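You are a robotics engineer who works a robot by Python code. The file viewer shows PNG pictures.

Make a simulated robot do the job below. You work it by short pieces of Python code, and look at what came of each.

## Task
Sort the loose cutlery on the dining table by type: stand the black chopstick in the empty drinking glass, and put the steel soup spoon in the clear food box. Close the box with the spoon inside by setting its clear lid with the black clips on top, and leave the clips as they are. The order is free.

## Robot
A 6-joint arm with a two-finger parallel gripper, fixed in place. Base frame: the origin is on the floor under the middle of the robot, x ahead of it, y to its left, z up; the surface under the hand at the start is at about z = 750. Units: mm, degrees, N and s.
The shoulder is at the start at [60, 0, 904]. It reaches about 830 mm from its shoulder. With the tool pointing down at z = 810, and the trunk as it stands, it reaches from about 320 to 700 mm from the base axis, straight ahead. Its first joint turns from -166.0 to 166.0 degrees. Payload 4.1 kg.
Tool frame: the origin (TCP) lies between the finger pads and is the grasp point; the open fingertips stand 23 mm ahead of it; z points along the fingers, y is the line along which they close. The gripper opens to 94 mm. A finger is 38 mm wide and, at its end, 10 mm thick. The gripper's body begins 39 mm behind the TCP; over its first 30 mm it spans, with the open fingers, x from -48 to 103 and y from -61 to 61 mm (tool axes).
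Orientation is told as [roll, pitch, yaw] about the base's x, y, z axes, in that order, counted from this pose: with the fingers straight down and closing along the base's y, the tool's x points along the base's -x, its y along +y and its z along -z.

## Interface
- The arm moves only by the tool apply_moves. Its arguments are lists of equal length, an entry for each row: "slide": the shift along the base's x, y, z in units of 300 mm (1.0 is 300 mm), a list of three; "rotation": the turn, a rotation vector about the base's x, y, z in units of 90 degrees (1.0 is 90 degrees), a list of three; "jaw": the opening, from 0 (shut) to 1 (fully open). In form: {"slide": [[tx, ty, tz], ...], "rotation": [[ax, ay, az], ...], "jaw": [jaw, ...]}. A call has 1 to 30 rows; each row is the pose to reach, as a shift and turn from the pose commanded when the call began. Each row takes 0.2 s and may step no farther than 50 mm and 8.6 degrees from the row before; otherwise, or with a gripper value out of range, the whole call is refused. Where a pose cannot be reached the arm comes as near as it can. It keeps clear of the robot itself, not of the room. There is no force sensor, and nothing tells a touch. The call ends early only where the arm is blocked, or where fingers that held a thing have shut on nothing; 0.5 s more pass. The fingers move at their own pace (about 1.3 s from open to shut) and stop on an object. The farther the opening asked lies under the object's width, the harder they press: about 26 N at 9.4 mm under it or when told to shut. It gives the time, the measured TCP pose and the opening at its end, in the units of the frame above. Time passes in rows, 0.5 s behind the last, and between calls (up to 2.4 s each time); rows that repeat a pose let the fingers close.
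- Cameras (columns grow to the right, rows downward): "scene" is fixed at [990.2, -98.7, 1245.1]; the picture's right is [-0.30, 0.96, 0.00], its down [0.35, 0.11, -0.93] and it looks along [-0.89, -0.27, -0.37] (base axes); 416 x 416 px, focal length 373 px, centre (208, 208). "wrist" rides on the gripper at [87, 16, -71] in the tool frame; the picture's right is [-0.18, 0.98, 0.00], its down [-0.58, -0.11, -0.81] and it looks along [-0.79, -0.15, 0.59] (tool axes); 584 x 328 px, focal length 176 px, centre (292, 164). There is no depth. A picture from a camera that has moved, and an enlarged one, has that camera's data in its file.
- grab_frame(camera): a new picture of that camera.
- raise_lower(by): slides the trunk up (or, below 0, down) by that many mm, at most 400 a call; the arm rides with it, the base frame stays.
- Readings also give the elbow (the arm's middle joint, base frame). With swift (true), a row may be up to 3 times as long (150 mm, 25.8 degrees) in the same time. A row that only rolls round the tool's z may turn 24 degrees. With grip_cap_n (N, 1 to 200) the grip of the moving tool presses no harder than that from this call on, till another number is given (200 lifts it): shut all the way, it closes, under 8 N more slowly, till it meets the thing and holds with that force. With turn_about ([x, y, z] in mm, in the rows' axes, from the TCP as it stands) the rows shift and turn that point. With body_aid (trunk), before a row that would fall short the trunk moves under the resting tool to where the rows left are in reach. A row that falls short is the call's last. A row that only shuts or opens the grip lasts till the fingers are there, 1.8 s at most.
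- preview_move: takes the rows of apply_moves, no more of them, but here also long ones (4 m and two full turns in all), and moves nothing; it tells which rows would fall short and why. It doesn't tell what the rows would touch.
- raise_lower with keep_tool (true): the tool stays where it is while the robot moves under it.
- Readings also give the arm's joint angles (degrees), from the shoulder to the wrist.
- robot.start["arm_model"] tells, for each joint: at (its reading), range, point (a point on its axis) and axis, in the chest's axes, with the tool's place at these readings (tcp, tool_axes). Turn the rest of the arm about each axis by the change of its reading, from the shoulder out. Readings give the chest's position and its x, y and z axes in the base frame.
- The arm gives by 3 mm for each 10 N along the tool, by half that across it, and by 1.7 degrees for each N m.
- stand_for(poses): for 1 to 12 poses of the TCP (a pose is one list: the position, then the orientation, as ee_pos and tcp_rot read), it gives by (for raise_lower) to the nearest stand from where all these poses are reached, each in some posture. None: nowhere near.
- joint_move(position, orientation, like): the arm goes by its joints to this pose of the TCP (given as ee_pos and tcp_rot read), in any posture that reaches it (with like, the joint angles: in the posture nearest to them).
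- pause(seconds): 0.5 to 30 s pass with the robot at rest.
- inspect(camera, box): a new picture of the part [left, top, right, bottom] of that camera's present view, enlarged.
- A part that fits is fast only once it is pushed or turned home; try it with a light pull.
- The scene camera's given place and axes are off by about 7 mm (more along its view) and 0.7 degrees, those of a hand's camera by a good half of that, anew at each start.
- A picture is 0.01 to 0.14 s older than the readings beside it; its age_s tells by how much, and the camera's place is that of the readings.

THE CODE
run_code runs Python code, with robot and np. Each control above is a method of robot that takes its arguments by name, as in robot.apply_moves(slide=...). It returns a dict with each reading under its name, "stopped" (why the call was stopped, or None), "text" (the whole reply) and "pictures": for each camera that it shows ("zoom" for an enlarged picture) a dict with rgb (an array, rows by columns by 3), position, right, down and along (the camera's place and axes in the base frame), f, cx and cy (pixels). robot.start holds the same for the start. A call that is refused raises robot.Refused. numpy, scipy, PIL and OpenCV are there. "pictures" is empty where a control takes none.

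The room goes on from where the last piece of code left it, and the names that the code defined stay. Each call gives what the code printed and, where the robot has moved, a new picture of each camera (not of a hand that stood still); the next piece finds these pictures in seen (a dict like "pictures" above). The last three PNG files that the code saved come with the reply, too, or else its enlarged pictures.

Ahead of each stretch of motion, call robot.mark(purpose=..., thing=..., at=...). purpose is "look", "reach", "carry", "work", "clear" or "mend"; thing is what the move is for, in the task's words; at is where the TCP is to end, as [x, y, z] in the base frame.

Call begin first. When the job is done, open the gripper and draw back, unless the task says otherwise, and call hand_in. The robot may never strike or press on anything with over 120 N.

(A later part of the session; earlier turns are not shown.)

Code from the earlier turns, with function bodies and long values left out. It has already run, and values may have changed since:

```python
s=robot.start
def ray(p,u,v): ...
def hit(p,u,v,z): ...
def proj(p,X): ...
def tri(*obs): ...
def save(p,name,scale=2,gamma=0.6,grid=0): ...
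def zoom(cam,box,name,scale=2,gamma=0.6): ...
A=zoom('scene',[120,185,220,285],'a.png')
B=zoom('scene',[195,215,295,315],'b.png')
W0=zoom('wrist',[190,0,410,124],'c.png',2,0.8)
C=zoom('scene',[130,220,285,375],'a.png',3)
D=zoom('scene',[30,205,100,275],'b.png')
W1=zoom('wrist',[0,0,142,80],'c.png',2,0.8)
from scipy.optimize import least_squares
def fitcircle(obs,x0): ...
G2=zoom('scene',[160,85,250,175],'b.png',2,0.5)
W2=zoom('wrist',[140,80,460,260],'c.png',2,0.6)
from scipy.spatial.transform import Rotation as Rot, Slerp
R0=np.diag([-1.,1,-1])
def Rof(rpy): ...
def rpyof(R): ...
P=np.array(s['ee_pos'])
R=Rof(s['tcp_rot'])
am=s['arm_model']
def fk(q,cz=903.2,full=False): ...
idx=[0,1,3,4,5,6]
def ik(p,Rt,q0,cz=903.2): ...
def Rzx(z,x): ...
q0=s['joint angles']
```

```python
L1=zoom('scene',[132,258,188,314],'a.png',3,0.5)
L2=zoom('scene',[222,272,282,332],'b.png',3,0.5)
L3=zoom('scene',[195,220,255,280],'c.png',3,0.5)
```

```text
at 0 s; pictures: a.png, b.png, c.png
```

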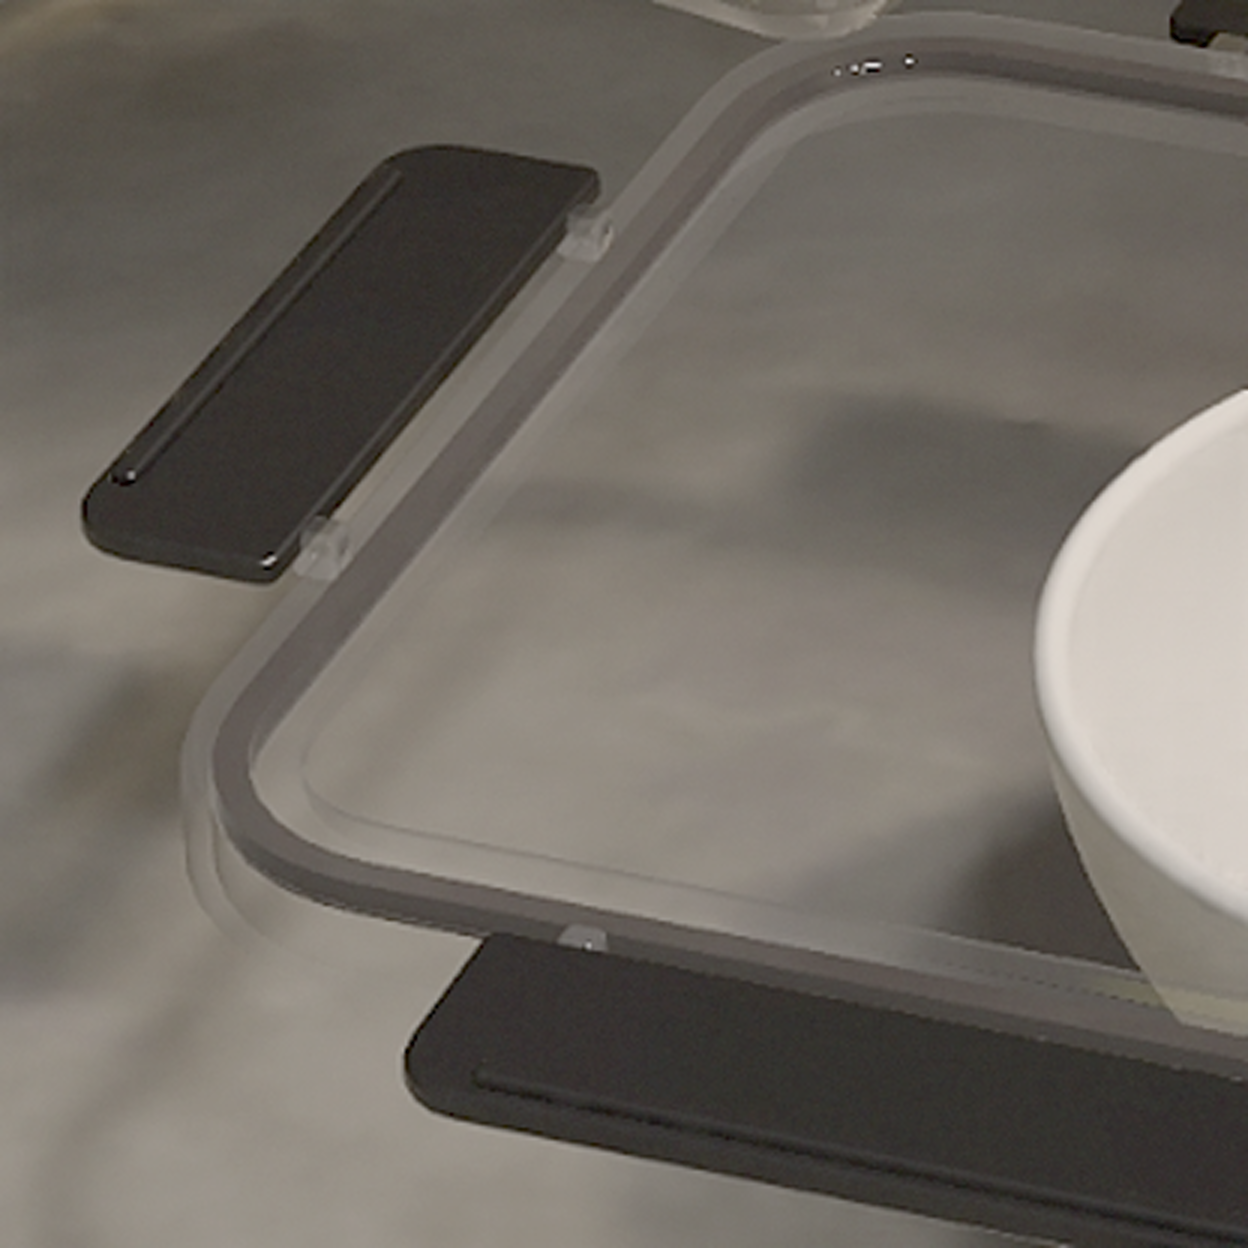

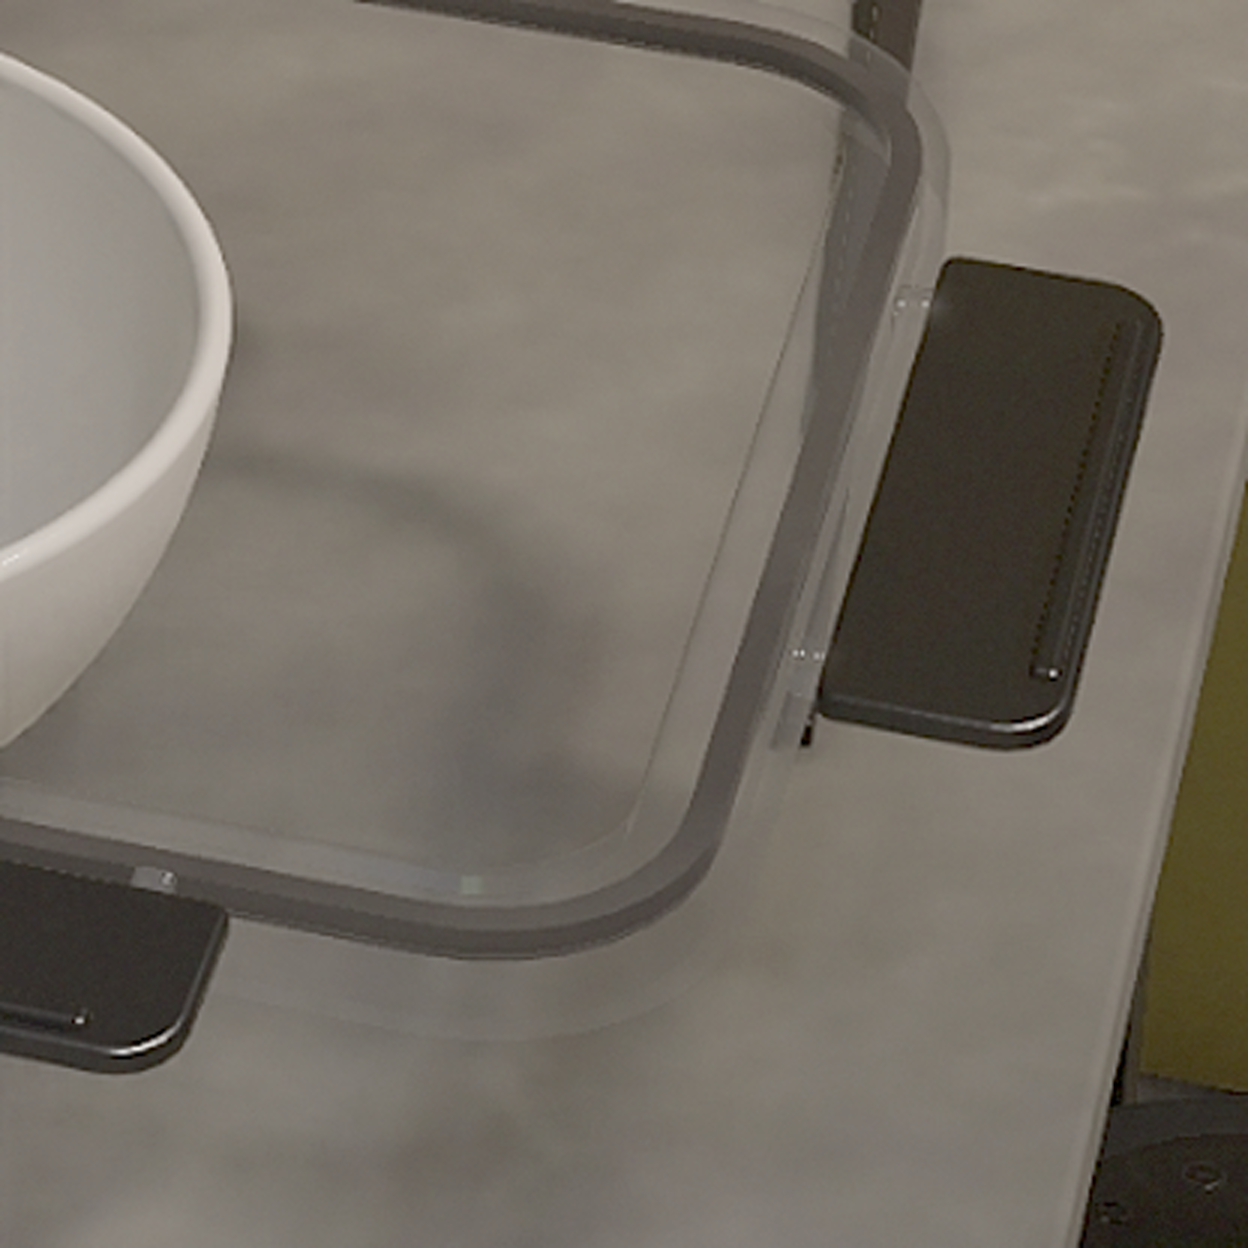

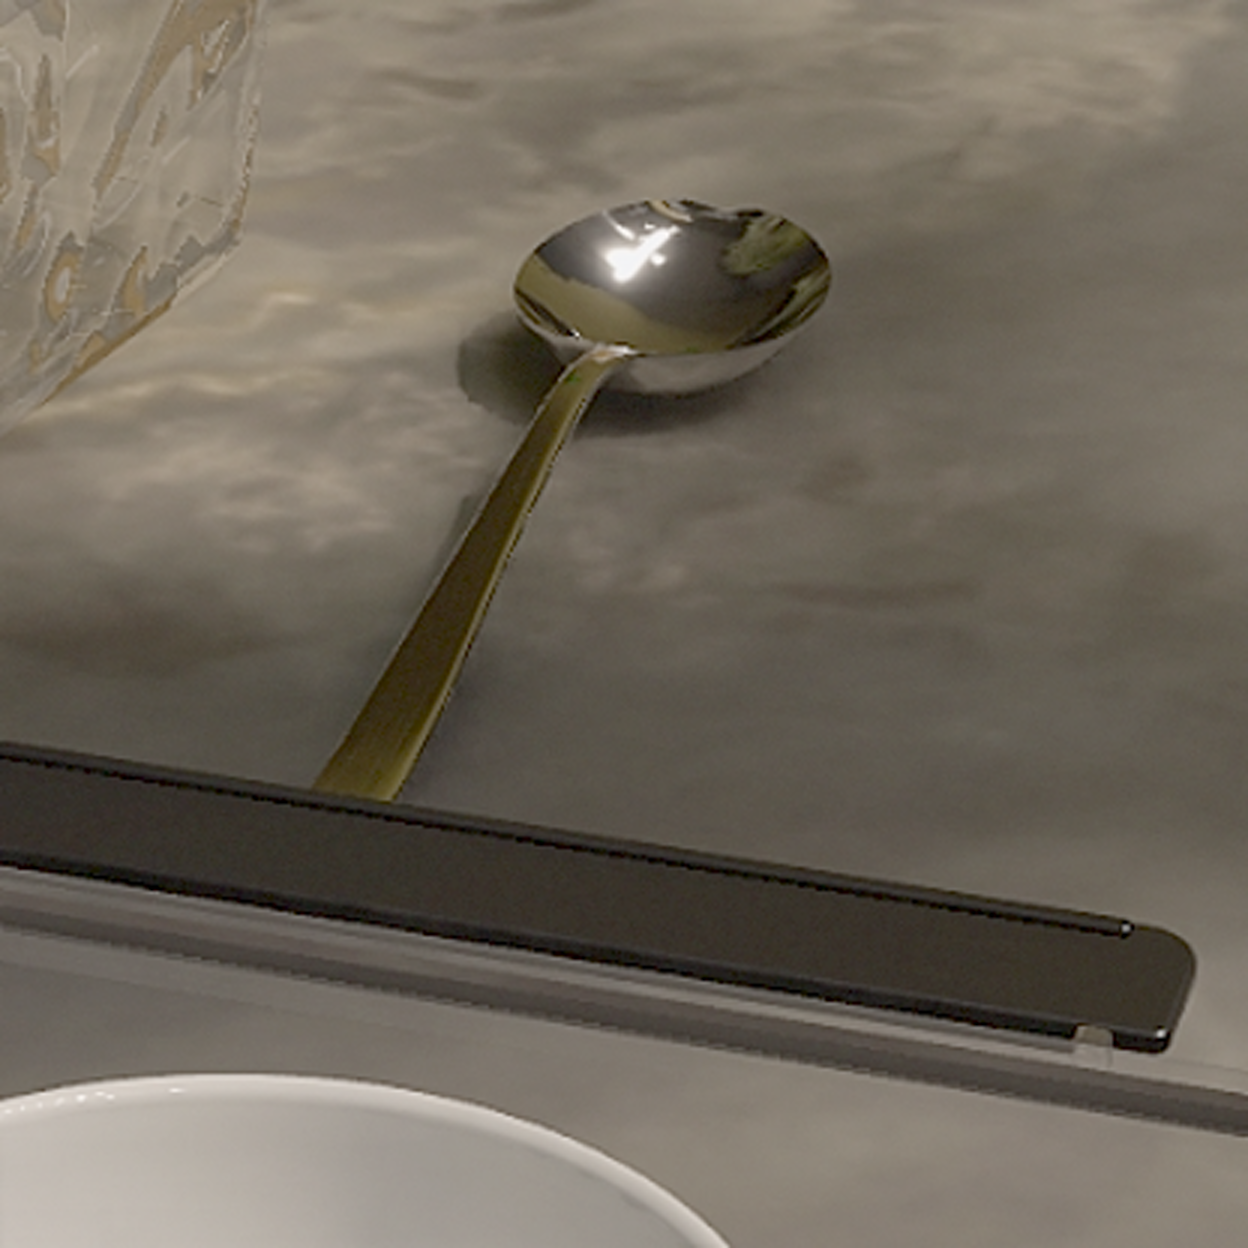

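```python
def mosaic(cam,n=4):
    W,H=(416,416) if cam=='scene' else (584,328)
    rows=[];z0=None
    for j in range(n):
        row=[]
        for i in range(n):
            z=robot.inspect(camera=cam,box=[i*W//n,j*H//n,(i+1)*W//n,(j+1)*H//n])['pictures']['zoom']
            if z0 is None:z0=dict(z)
            row.append(z['rgb'])
        rows.append(np.hstack(row))
    z0['rgb']=np.vstack(rows);z0['P']=np.array(last['ee_pos']);z0['R']=Rof(last['tcp_rot']);return z0
last=s
MS=[mosaic('scene')];MW=[mosaic('wrist')]
print(MS[0]['rgb'].shape,MS[0]['f'],MS[0]['cx'],MW[0]['rgb'].shape,MW[0]['f'],MW[0]['cx'],MW[0]['cy'])
cmdP=np.array(s['ee_pos']);cmdR=Rof(s['tcp_rot']);cmdJ=1.0
def rows_of(poses):
    return dict(slide=[list(map(float,(p-cmdP)/300)) for p,R,j in poses],rotation=[list(map(float,Rot.from_matrix(R@cmdR.T).as_rotvec(degrees=True)/90)) for p,R,j in poses],jaw=[float(np.clip(j,0,1)) for p,R,j in poses])
def run(poses,**kw):
    global cmdP,cmdR,cmdJ,last
    r=robot.apply_moves(**rows_of(poses),**kw);last=r
    cmdP,cmdR,cmdJ=poses[-1]
    if r['stopped']: cmdP=np.array(r['ee_pos']);cmdR=Rof(r['tcp_rot'])
    print(r['text']);print('stopped',r['stopped'],'cmd',cmdP,rpyof(cmdR));return r
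def bez(ctrl,t):
    c=[np.array(x,float) for x in ctrl]
    while len(c)>1:c=[(1-t)*a+t*b for a,b in zip(c[:-1],c[1:])]
    return c[0]
def curve(ctrl,R1=None,j1=None,step=35,astep=7,rt=(0,1),jt=(0,1),start=None):
    p0,Ra,j0=start or (cmdP,cmdR,cmdJ)
    R1=Ra if R1 is None else R1;j1=j0 if j1 is None else j1
    rv=Rot.from_matrix(R1@Ra.T).as_rotvec()
    fr=lambda t,ab:float(np.clip((t-ab[0])/(ab[1]-ab[0]),0,1))
    def f(t): return (bez([p0]+list(ctrl),t),Rot.from_rotvec(rv*fr(t,rt)).as_matrix()@Ra,j0+(j1-j0)*fr(t,jt))
    return timed(f,step,astep)
def timed(f,step,astep):
    ts=np.linspace(0,1,301);ps=[f(t) for t in ts]
    d=[0]+[max(np.linalg.norm(b[0]-a[0])/step,np.degrees(Rot.from_matrix(b[1]@a[1].T).magnitude())/astep,1e-6) for a,b in zip(ps[:-1],ps[1:])]
    S=np.cumsum(d);n=1
    while True:
        w=np.array([min(1,(i+1)/2.5,(n-i)/3.) for i in range(n)])
        if w.sum()>=S[-1]:break
        n+=1
    return [f(t) for t in np.interp(np.cumsum(w)/w.sum()*S[-1],S,ts)]
ps=curve([[150,-345,1060],[80,-351,960],[80,-351,860]],Rof([0,0,0]),0.38,step=42)
print(len(ps),robot.preview_move(**rows_of(ps))['text'])
robot.mark(purpose='reach',thing='steel soup spoon',at=[80,-351,775])
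run(ps)
MS.append(mosaic('scene'));MW.append(mosaic('wrist'))
save(MW[-1],'a.png',0.6,0.8);
```

```text
(1664, 1664, 3) 1492.7 832.0 (1312, 2336, 3) 703.1 1168.0 656.0
12 every row is in reach
time_s: 2.8
ee_pos: [81.2, -352.4, 860.1]
tcp_rot: [0.2, 0.3, 0.3]
opening: 35.3
joint angles: [86.5, 4.9, 0.0, 122.1, -0.3, 53.2, -86.5]
elbow: [63.3, -61.9, 1212.4]
joints allow a turn about the tool's z of: [260.0, -80.0]
trunk travel left (down, up): [-334.0, 256.0]
chest position: [-0.7, -0.6, 903.2]
chest axes: [[1.0, 0.0, 0.0], [0.0, 1.0, 0.0001], [0.0, -0.0001, 1.0]]
stopped None cmd [  80. -351.  860.] [0. 0. 0.]
at 3 s; pictures: scene, wrist, a.png
```

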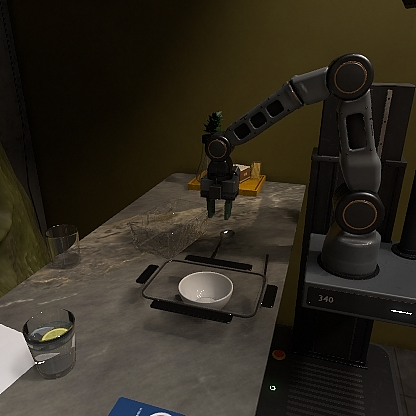

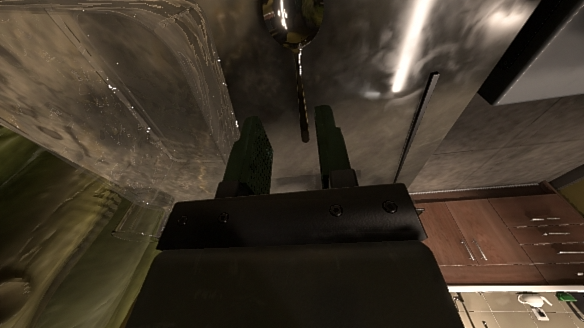

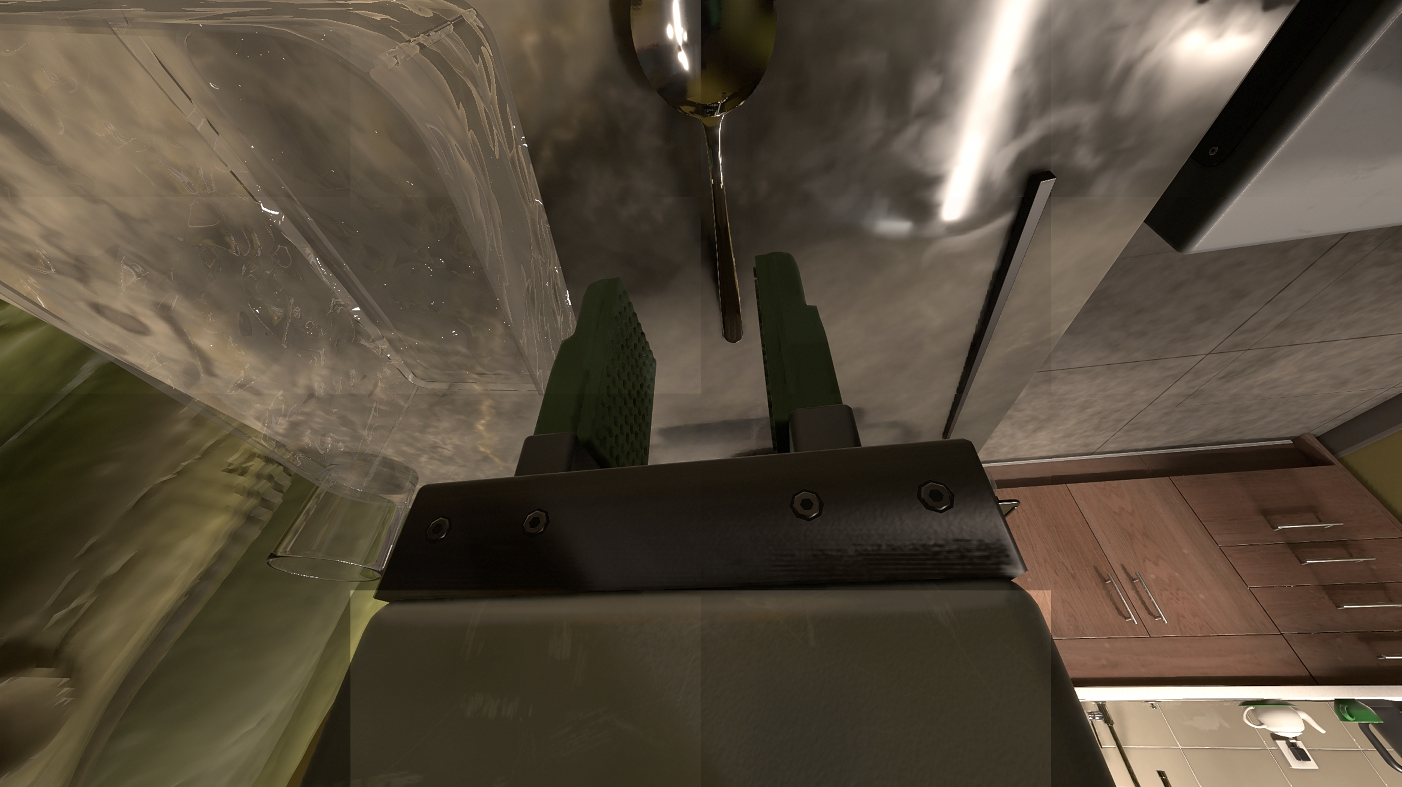

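```python
def tag(p): p['P']=np.array(last['ee_pos']);p['R']=Rof(last['tcp_rot']);return p
WA=save(MW[-1],'d.png',0.6,0.8)
S1=zoom('scene',[190,185,275,270],'a.png',3,0.5)
W3=zoom('wrist',[210,0,490,200],'b.png',2,0.6)
W4=zoom('wrist',[0,0,260,260],'c.png',2,0.6)
print(W3['rgb'].shape,W4['rgb'].shape)
print({k:v for k,v in W3.items() if k!='rgb'})
Rm=Rof(last['tcp_rot']);print(Rm.T@(W3['position']-last['ee_pos']),[np.round(Rm.T@W3[k],4).tolist() for k in ('right','down','along')])
Rm=Rof(s['tcp_rot']);print(Rm.T@(W2['position']-s['ee_pos']),[np.round(Rm.T@W2[k],4).tolist() for k in ('right','down','along')])
```

```text
(656, 1168, 3) (656, 1168, 3)
{'position': array([  -5.4, -337.6,  932.3]), 'right': array([0.2, 1. , 0. ]), 'down': array([ 0.6, -0.1,  0.8]), 'along': array([ 0.8, -0.1, -0.6]), 'f': 576.6, 'cx': 393.8, 'cy': 538.0, 'age_s': 0.04}
[ 86.9  15.5 -71.7] [[-0.1864, 0.9824, 0.0001], [-0.5804, -0.1101, -0.8068], [-0.7926, -0.1504, 0.5908]]
[ 86.1  15.4 -72.3] [[-0.1839, 0.9829, -0.0004], [-0.5818, -0.1092, -0.806], [-0.7923, -0.148, 0.5919]]
at 3 s; pictures: a.png, b.png, c.png
```

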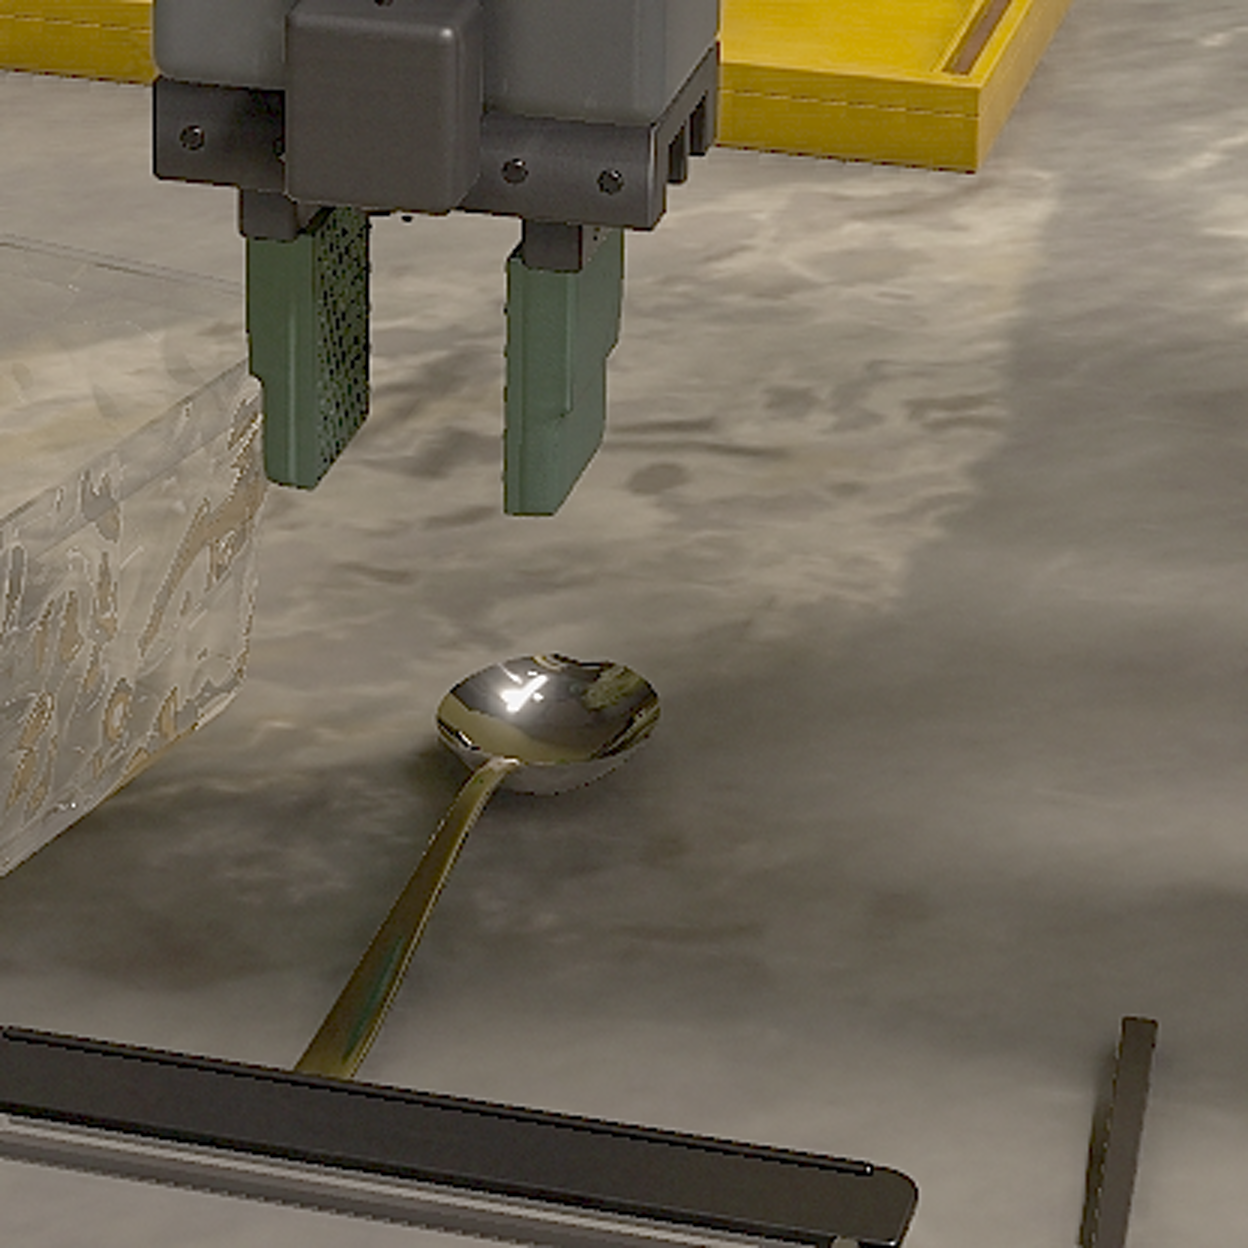

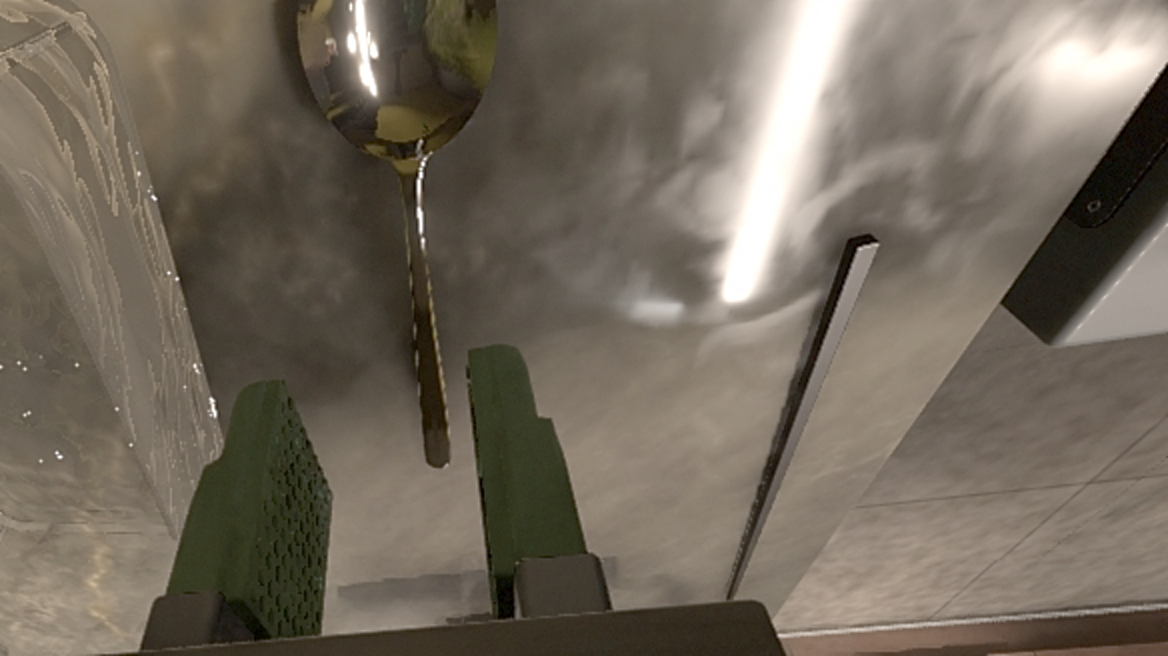

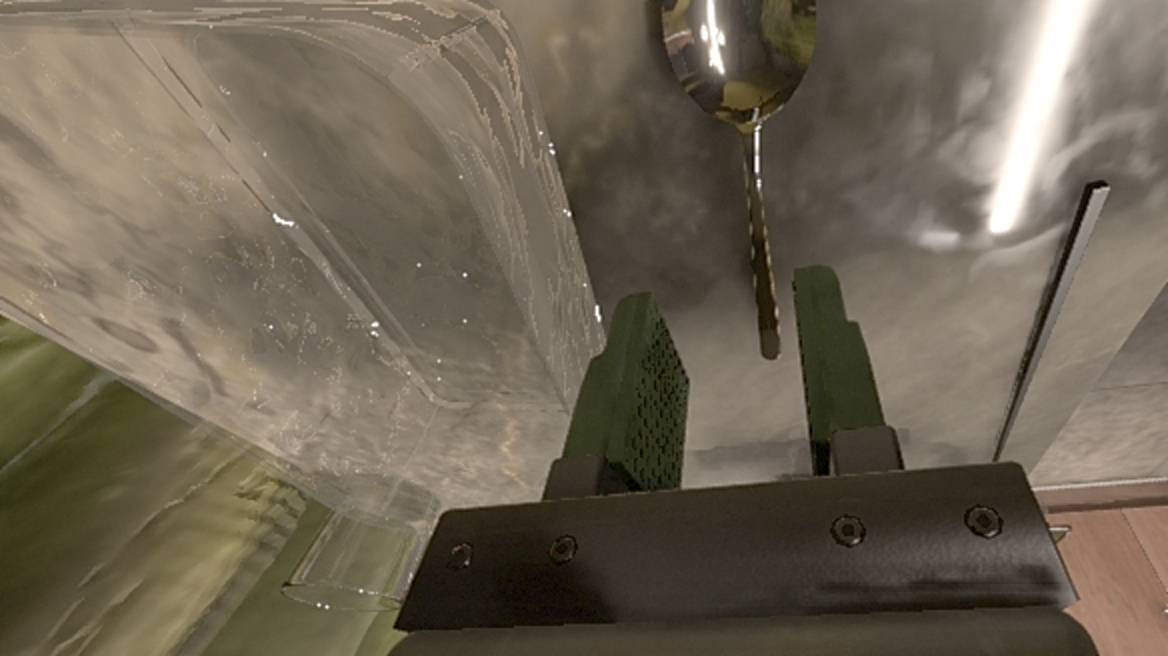

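```python
def crop(p,box,name,scale=3,gamma=0.6):
    l,t,r,b=box;q=dict(p);q['rgb']=p['rgb'][t:b,l:r];q['cx']=p['cx']-l;q['cy']=p['cy']-t
    return save(q,name,scale,gamma)
S2=crop(MS[0],[0,660,1300,1664],'a.png',1,0.6)
W5=crop(MW[0],[560,0,1600,760],'b.png',1.25,0.8)
W6=zoom('wrist',[90,170,210,250],'c.png',2,0.5)
```

```text
at 3 s; pictures: a.png, b.png, c.png
```

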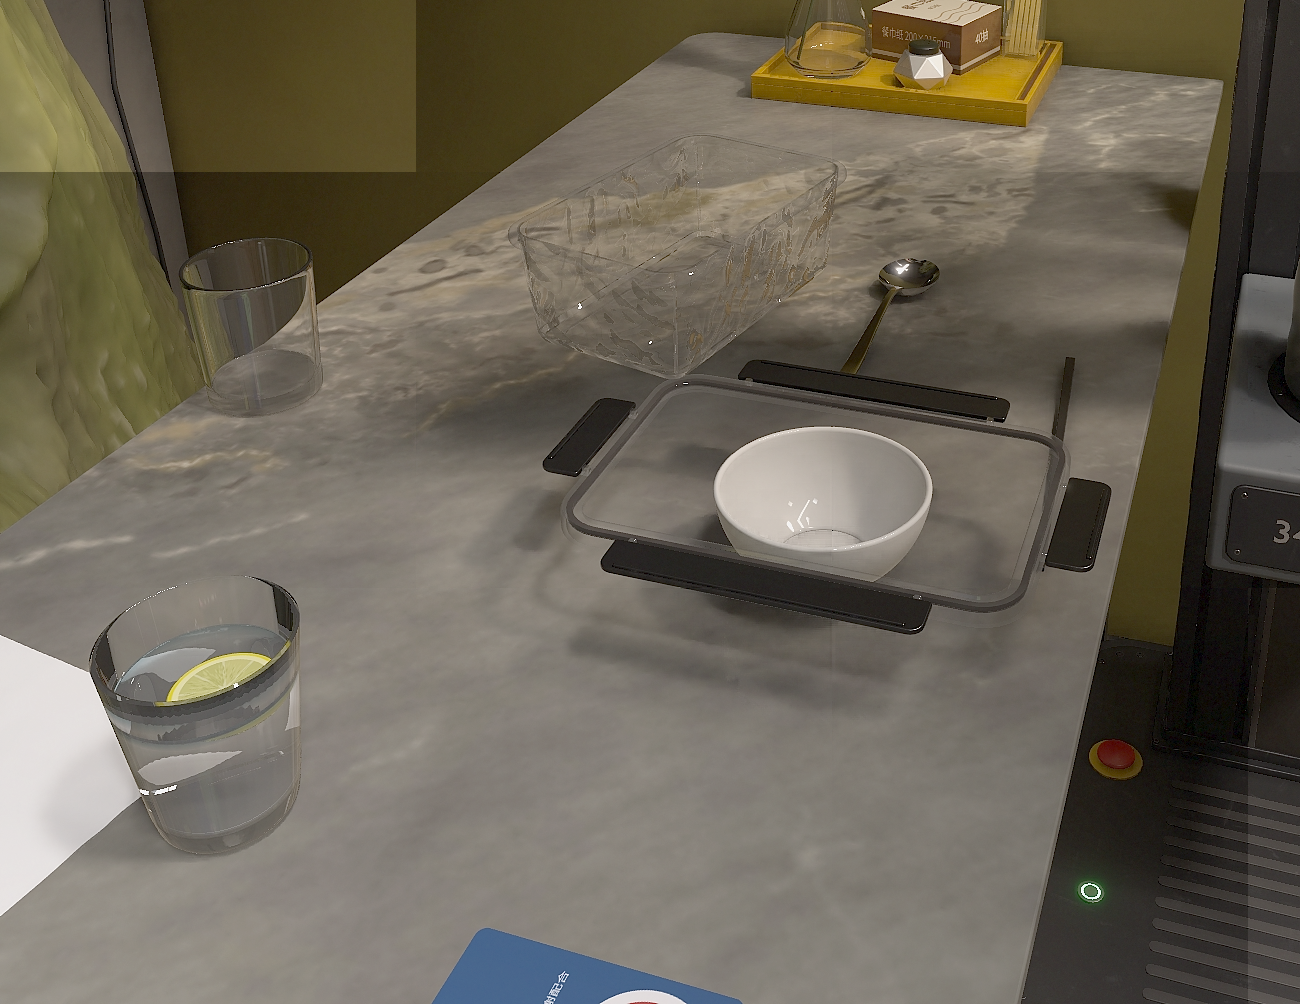

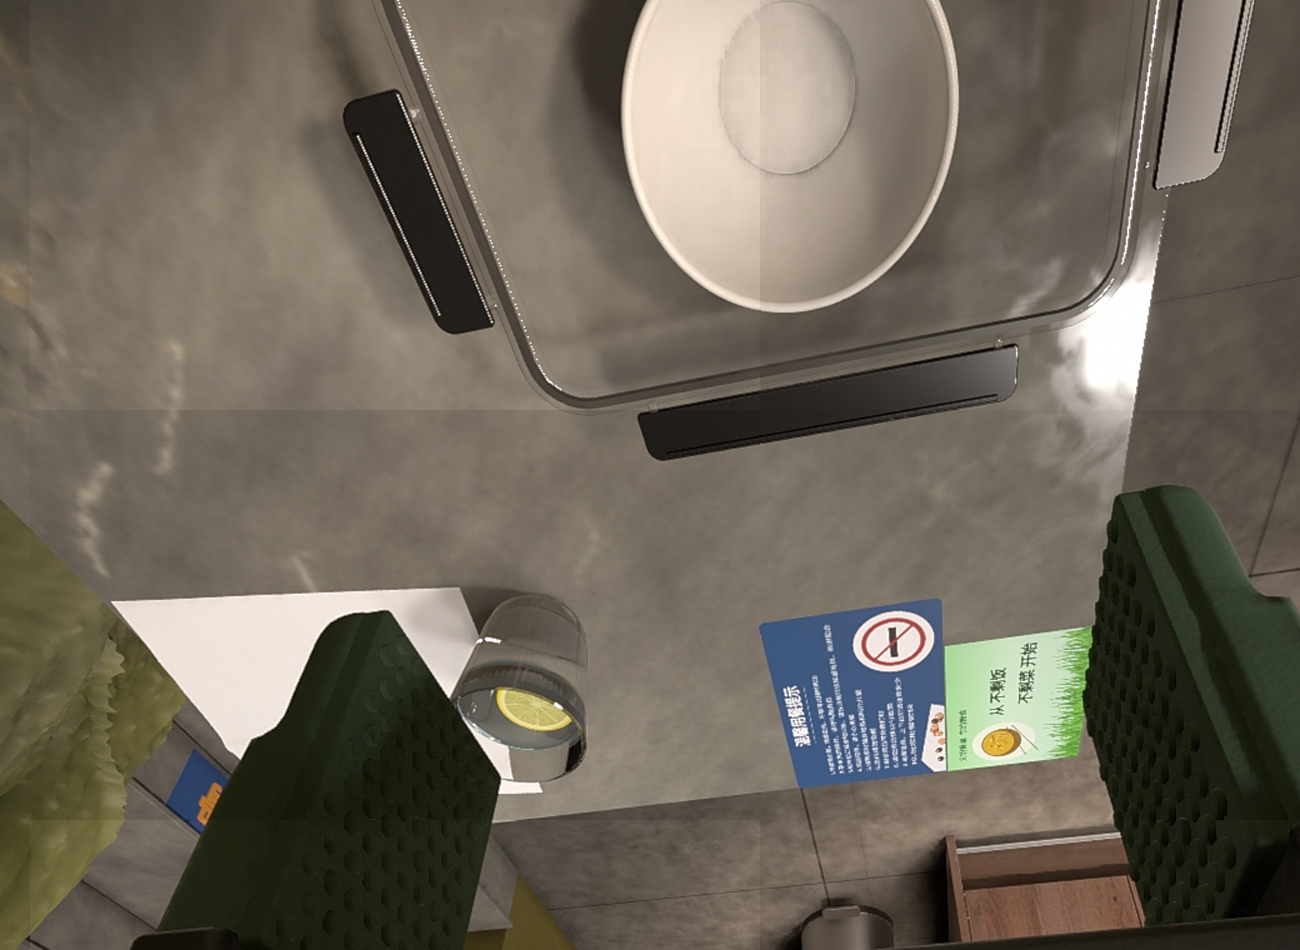

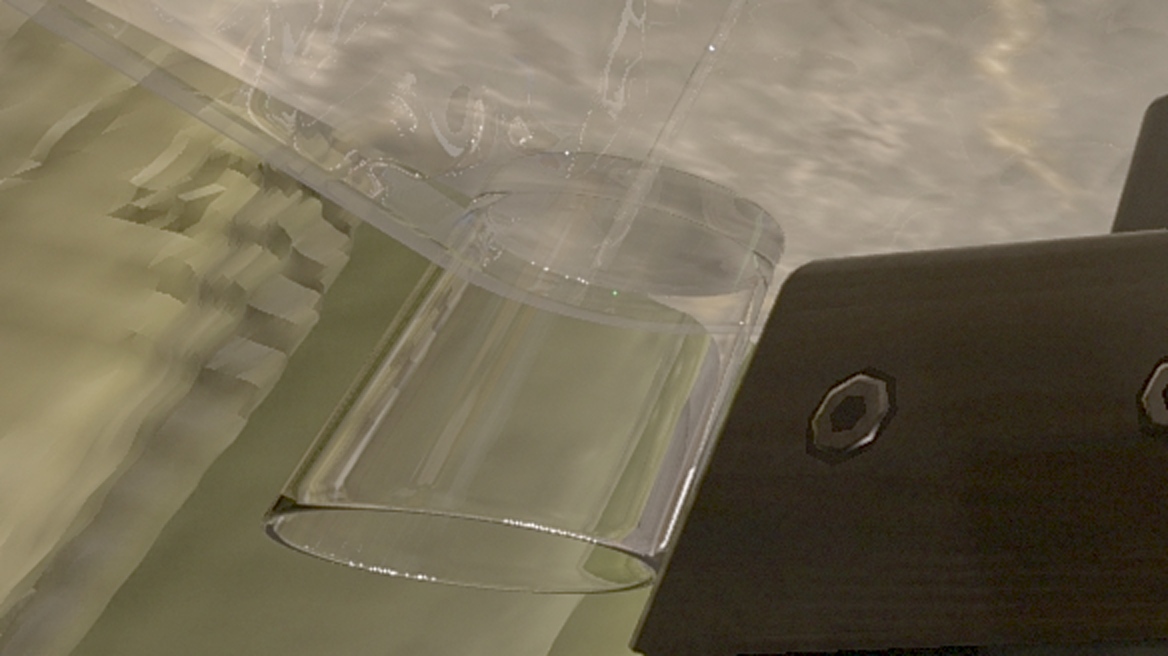

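```python
FR=[(np.array(s['ee_pos']),Rof(s['tcp_rot']),W2),(np.array(last['ee_pos']),Rof(last['tcp_rot']),W3)]
def axes(p): return np.c_[p['right'],p['down'],p['along']]
def orth(M): U,_,V=np.linalg.svd(M);return U@V
SC0=(np.array(s['pictures']['scene']['position']),orth(axes(s['pictures']['scene'])))
WM0=(np.array([86.7,15.8,-71.4]),orth(sum(R.T@axes(w) for P,R,w in FR)))
rv=lambda a:Rot.from_rotvec(np.radians(a)).as_matrix()
PAR={};PRI={}
def par(n,v,sig=None):
    PAR[n]=np.atleast_1d(np.array(v,float))
    if sig is not None:PRI[n]=(PAR[n].copy(),np.array(sig,float))
par('sc',np.zeros(6),[6,4,4,.45,.45,.45]);par('wm',np.zeros(6),[2.5,2.5,2.5,.3,.3,.3])
def fpose0(k):
    P,R,w=FR[k];R2=orth(axes(w))@WM0[1].T;P2=w['position']-R2@WM0[0]
    return (P+P2)/2,orth(R+R2)
FP={}
def addframe(k): FP[k]=fpose0(k);par('f%d'%k,np.zeros(6),[.5,.5,.5,.1,.1,.1])
addframe(0);addframe(1)
def fpose(k,Q): d=Q['f%d'%k];return FP[k][0]+d[:3],rv(d[3:])@FP[k][1]
def campose(k,Q):
    if k=='s':return SC0[0]+Q['sc'][:3],rv(Q['sc'][3:])@SC0[1]
    P,R=fpose(k,Q);return P+R@(WM0[0]+Q['wm'][:3]),R@rv(Q['wm'][3:])@WM0[1]
def cal(p,k,Q=None):
    c,M=campose(k,Q or PAR);q=dict(p);q['position']=c;q['right'],q['down'],q['along']=M.T;return q
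OBS=[]
def ob(name,p,k,uv,fn,sig=2.,curve=False): OBS.append((name,{a:p[a] for a in('f','cx','cy')},k,np.array(uv,float),fn,sig,curve))
def resid(Q,sep=False):
    out=[];cams={}
    for name,p,k,uv,fn,sig,cv in OBS:
        if k not in cams:cams[k]=campose(k,Q)
        c,M=cams[k];d=(fn(Q)-c)@M
        if cv:d=d[d[:,2]>10]
        x=np.stack([p['cx']+p['f']*d[...,0]/d[...,2],p['cy']+p['f']*d[...,1]/d[...,2]],-1)
        if cv:
            a,b=x[:-1],x[1:];e=b-a;L2=(e*e).sum(1)+1e-9;w=uv[:,None]-a[None];t=np.clip((w*e).sum(2)/L2,0,1);i=np.linalg.norm(w-t[...,None]*e,axis=2).argmin(1)
            ww=uv-a[i];r=(ww[:,0]*e[i,1]-ww[:,1]*e[i,0])/np.sqrt(L2[i])
        else:r=(x-uv).ravel()
        out.append((name,k,r) if sep else r/sig)
    if sep:return out
    return np.concatenate(out+[(Q[n]-m)/sg for n,(m,sg) in PRI.items()])
def solve(show=True):
    names=list(PAR);ix=np.cumsum([0]+[len(PAR[n]) for n in names]);un=lambda x:{n:x[a:b] for n,a,b in zip(names,ix[:-1],ix[1:])}
    o=least_squares(lambda x:resid(un(x)),np.concatenate([PAR[n] for n in names]),loss='soft_l1',x_scale='jac',max_nfev=40)
    PAR.update(un(o.x));sd=un(np.sqrt(np.diag(np.linalg.pinv(o.jac.T@o.jac))))
    with np.printoptions(precision=2):
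        for n in names:print(n,PAR[n],'+-',sd[n])
    if show:
        for a in resid(PAR,True):print(*a)
def tool(k,fn): return lambda Q:fpose(k,Q)[0]+fpose(k,Q)[1]@fn(Q)
par('screw',[30,38,21,-47]);par('tip',[18,22.5],[1,.5]);par('zt',[750])
def screw(k,sx,j): return tool(k,lambda Q:np.array([sx*Q['screw'][0],[-Q['screw'][1],-Q['screw'][2],Q['screw'][2],Q['screw'][1]][j],Q['screw'][3]]))
def tip(k,sx,y): return tool(k,lambda Q:np.array([sx*Q['tip'][0],y,Q['tip'][1]]))
for j,uv in [(0,(175,317)),(2,(480,332)),(3,(572,337))]:ob('scr',G2,'s',uv,screw(0,-1,j))
for j,uv in [(0,(192,137)),(2,(514,171)),(3,(610,181))]:ob('scr',S1,'s',uv,screw(1,-1,j))
for j,uv in enumerate([(154,511),(304,500),(716,474),(911,461)]):ob('scr',W2,0,uv,screw(0,1,j))
for sx,y,uv in [(-1,-46.9,(162,668)),(1,-46.9,(226,628)),(-1,46.9,(620,706))]:ob('tip',G2,'s',uv,tip(0,sx,y),3)
for sx,y,uv in [(-1,-17.7,(314,488)),(1,-17.7,(369,420)),(-1,17.7,(505,514))]:ob('tip',S1,'s',uv,tip(1,sx,y),3)
for sx,y,uv in [(1,-46.9,(285,155)),(-1,-46.9,(364,272)),(1,46.9,(815,70)),(-1,46.9,(793,215))]:ob('tip',W2,0,uv,tip(0,sx,y),3)
for sx,y,uv in [(1,-17.7,(284,380)),(-1,-17.7,(332,492)),(1,17.7,(469,350))]:ob('tip',W3,1,uv,tip(1,sx,y),3)
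def wpt(n,obs,sig=2.,table=False):
    X,_=tri(*[(cal(p,k),*uv) for p,k,uv in obs]);par(n,X[:2] if table else X)
    for p,k,uv in obs:ob(n,p,k,uv,(lambda Q:np.r_[Q[n],Q['zt']]) if table else (lambda Q:Q[n]),sig)
for i,(a,b) in enumerate([((228,645),(430,431)),((800,760),(794,364)),((229,391),(177,121)),((133,503),(258,328)),((1058,693),(961,198))]):wpt('pin%d'%i,[(C,'s',a),(W0,0,b)],3)
wpt('ch0',[(S1,'s',(1123,1018)),(W3,1,(858,246))]);wpt('ch1',[(S1,'s',(1157,1021)),(W3,1,(879,242))])
wpt('neck',[(S1,'s',(503,765)),(W3,1,(411,162))],4)
wpt('stick',[(S2,'s',(483,928)),(W5,0,(761,624))],2,True)
wpt('spot',[(D,'s',(770,328)),(W4,1,(125,335))],5,True)
wpt('streak',[(S2,'s',(160,556)),(W5,0,(163,470))],5,True)
th=np.linspace(0,2*np.pi,91)
def circ(x,y,z,r):return np.c_[x+r*np.cos(th),y+r*np.sin(th),z+0*th]
par('glass',[300,-697,851,39]);par('gb',[37]);par('bowl',[368,-302,811,56])
gf=lambda Q:circ(*Q['glass'])
ob('glass',D,'s',[(175,340),(250,266),(420,231),(540,250),(572,285),(520,344),(400,383),(280,390),(200,378)],gf,3,True)
ob('glass',W1,0,[(30,115),(100,60),(250,92),(450,215),(590,350),(652,470),(560,531),(400,486),(200,361),(70,225)],gf,4,True)
ob('glass',W6,1,[(265,521),(330,505),(440,510),(560,528),(655,565),(570,593),(430,582),(320,560)],gf,3,True)
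gb=lambda Q:circ(*Q['glass'][:2],Q['zt'][0]+.5,Q['gb'][0])
ob('gb',D,'s',[(290,742),(400,762),(520,735),(590,690)],gb,4,True);ob('gb',W6,1,[(570,152),(680,172),(770,213)],gb,4,True);ob('gb',W1,0,[(878,290),(840,190),(750,85)],gb,5,True)
bf=lambda Q:circ(*Q['bowl'])
ob('bowl',C,'s',[(390,540),(610,415),(831,540),(480,441),(760,455)],bf,4,True);ob('bowl',W0,0,[(395,130),(570,331),(752,105),(440,255),(700,255),(418,0),(732,0)],bf,4,True)
par('edge',[-145,-745,0])
xs=np.linspace(-500,800,27)
ef=lambda i:(lambda Q:np.c_[xs,Q['edge'][i]+xs*np.radians(Q['edge'][2]),0*xs+Q['zt']-1])
ob('e0',S2,'s',[(1222,90),(1165,350),(1110,605),(1030,970)],ef(0),2,True);ob('e0',W5,0,[(1168,200),(1124,480)],ef(0),2,True);ob('e0',W3,1,[(1000,303),(858,508),(778,622)],ef(0),2,True)
ob('e1',S2,'s',[(10,527),(150,425),(400,245),(650,65)],ef(1),2,True);ob('e1',W5,0,[(0,497),(100,592)],ef(1),3,True);ob('e1',W1,0,[(830,500),(985,655)],ef(1),4,True)
solve()
w=cal(W3,1)
for uv,h in [((411,175),12),((418,260),9),((428,350),6),((437,466),2)]:print(hit(w,*uv,PAR['zt'][0]+h))
```

```text
sc [ 4.42 -0.37  4.74  0.27 -0.34  0.32] +- [3.12 1.88 2.43 0.11 0.12 0.13]
wm [-0.63  1.47 -0.19  0.12  0.25  0.07] +- [0.5  0.28 0.65 0.1  0.16 0.17]
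f0 [-0.14  0.06 -1.14  0.05  0.05 -0.05] +- [0.51 0.46 1.21 0.09 0.1  0.1 ]
f1 [ 0.11 -0.06  0.72 -0.02  0.01  0.02] +- [0.5  0.47 1.03 0.08 0.1  0.1 ]
screw [ 25.6   38.91  21.3  -48.02] +- [0.5  0.25 0.2  0.61]
tip [17.49 22.56] +- [0.31 0.49]
zt [751.39] +- [1.51]
pin0 [ 449.15 -370.66  811.97] +- [1.45 1.12 1.65]
pin1 [ 449.57 -228.88  812.31] +- [1.45 1.07 1.68]
pin2 [ 339.02 -420.83  809.33] +- [1.12 1.06 1.62]
pin3 [ 400.13 -420.43  811.45] +- [1.37 1.25 1.66]
pin4 [ 405.96 -177.    811.46] +- [1.32 1.16 1.69]
ch0 [ 106.66 -213.2   757.16] +- [0.95 0.85 1.34]
ch1 [ 106.45 -207.17  757.4 ] +- [0.96 0.91 1.35]
neck [  56.78 -343.76  764.92] +- [1.09 1.04 1.54]
stick [ 623.33 -358.87] +- [2.08 1.48]
spot [ 121.66 -734.03] +- [2.26 2.25]
streak [ 464.27 -646.43] +- [2.39 2.73]
glass [ 298.13 -702.99  842.03   39.68] +- [1.42 1.58 1.42 0.29]
gb [34.11] +- [1.01]
bowl [ 368.35 -299.98  805.83   56.81] +- [1.23 0.85 1.71 0.52]
edge [-151.68 -746.25    0.1 ] +- [1.28 2.18 0.16]
scr s [ 0.  -1.1]
scr s [ 0.1 -0.1]
scr s [ 0.3 -0.2]
scr s [ 0.9 -0. ]
scr s [0.1 0.1]
scr s [0.1 0.3]
scr 0 [1.  0.2]
scr 0 [-0.9  1.2]
scr 0 [-1.  -0.7]
scr 0 [ 0.8 -1. ]
tip s [ 0.8 -0.2]
tip s [-0.3 -0.5]
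tip s [-1.7 -0.3]
tip s [3.  1.2]
tip s [ 0.3 -1.5]
tip s [-4.5 -2.1]
tip 0 [ 2.5 -1.9]
tip 0 [ 1.9 -1.4]
tip 0 [-4.6  0.7]
tip 0 [-4.2  2.8]
tip 1 [ 3.3 -0.9]
tip 1 [2.2 0.2]
tip 1 [-4.7  1.2]
pin0 s [0.3 0.1]
pin0 0 [-0.4  0.2]
pin1 s [-0.4  0. ]
pin1 0 [ 0.7 -0.2]
pin2 s [-0. -0.]
pin2 0 [ 0. -0.]
pin3 s [-1.4 -0.6]
pin3 0 [ 2.  -1.1]
pin4 s [ 1.6 -0.2]
pin4 0 [-2.2  0.2]
ch0 s [-0.5  0.2]
ch0 1 [0.7 0. ]
ch1 s [-1.3  0.5]
ch1 1 [2.4 0.1]
neck s [2.3 0.3]
neck 1 [-3.1  0.8]
stick s [0.3 1.1]
stick 0 [-1.1 -1.3]
spot s [ 0.9 -0.1]
spot 1 [-1.7 32. ]
streak s [ 0.4 -0.1]
streak 0 [-0.2  0.5]
glass s [ 2.  -2.5 -0.3  2.5  1.   0.4  2.   3.3 -2.7]
glass 0 [ 0.5  2.2 -2.4 -0.6 -2.4 -7.6  2.7  0.  -3.5 -3.9]
glass 1 [ 1.4 -1.9 -2.  -2.8  2.9  1.2 -0.7 -2.6]
gb s [ 1.4  0.9 -0.5 -3.8]
gb 1 [-1.6  0.9  0. ]
gb 0 [-0.   1.9  0.6]
bowl s [-0.7 -2.3 -0.1 -0.9  4. ]
bowl 0 [ 0.9 -2.5 -0.7  3.   2.  -0.3 -0.8]
e0 s [-0.   0.1  1.2  1.4]
e0 0 [-1.7 -2.1]
e0 1 [-1.7  1.4  2.3]
e1 s [-0.3 -0.7  0.2  1.1]
e1 0 [0.8 4.5]
e1 0 [-1.4 -1.1]
[  60.3 -343.5  763.4]
[  85.  -345.2  760.4]
[ 119.2 -346.7  757.4]
[ 182.4 -351.1  753.4]
at 3 s; pictures: none, as the robot has not moved
```

```python
OBS[:]=[o for o in OBS if o[0]!='spot'];PAR.pop('spot')
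W7=zoom('wrist',[0,0,250,140],'a.png',2,0.7)
W8=zoom('wrist',[130,60,270,200],'b.png',2,0.7)
S3=crop(MS[0],[490,780,870,1050],'c.png',3.3,0.6)
```

```text
at 3 s; pictures: a.png, b.png, c.png
```

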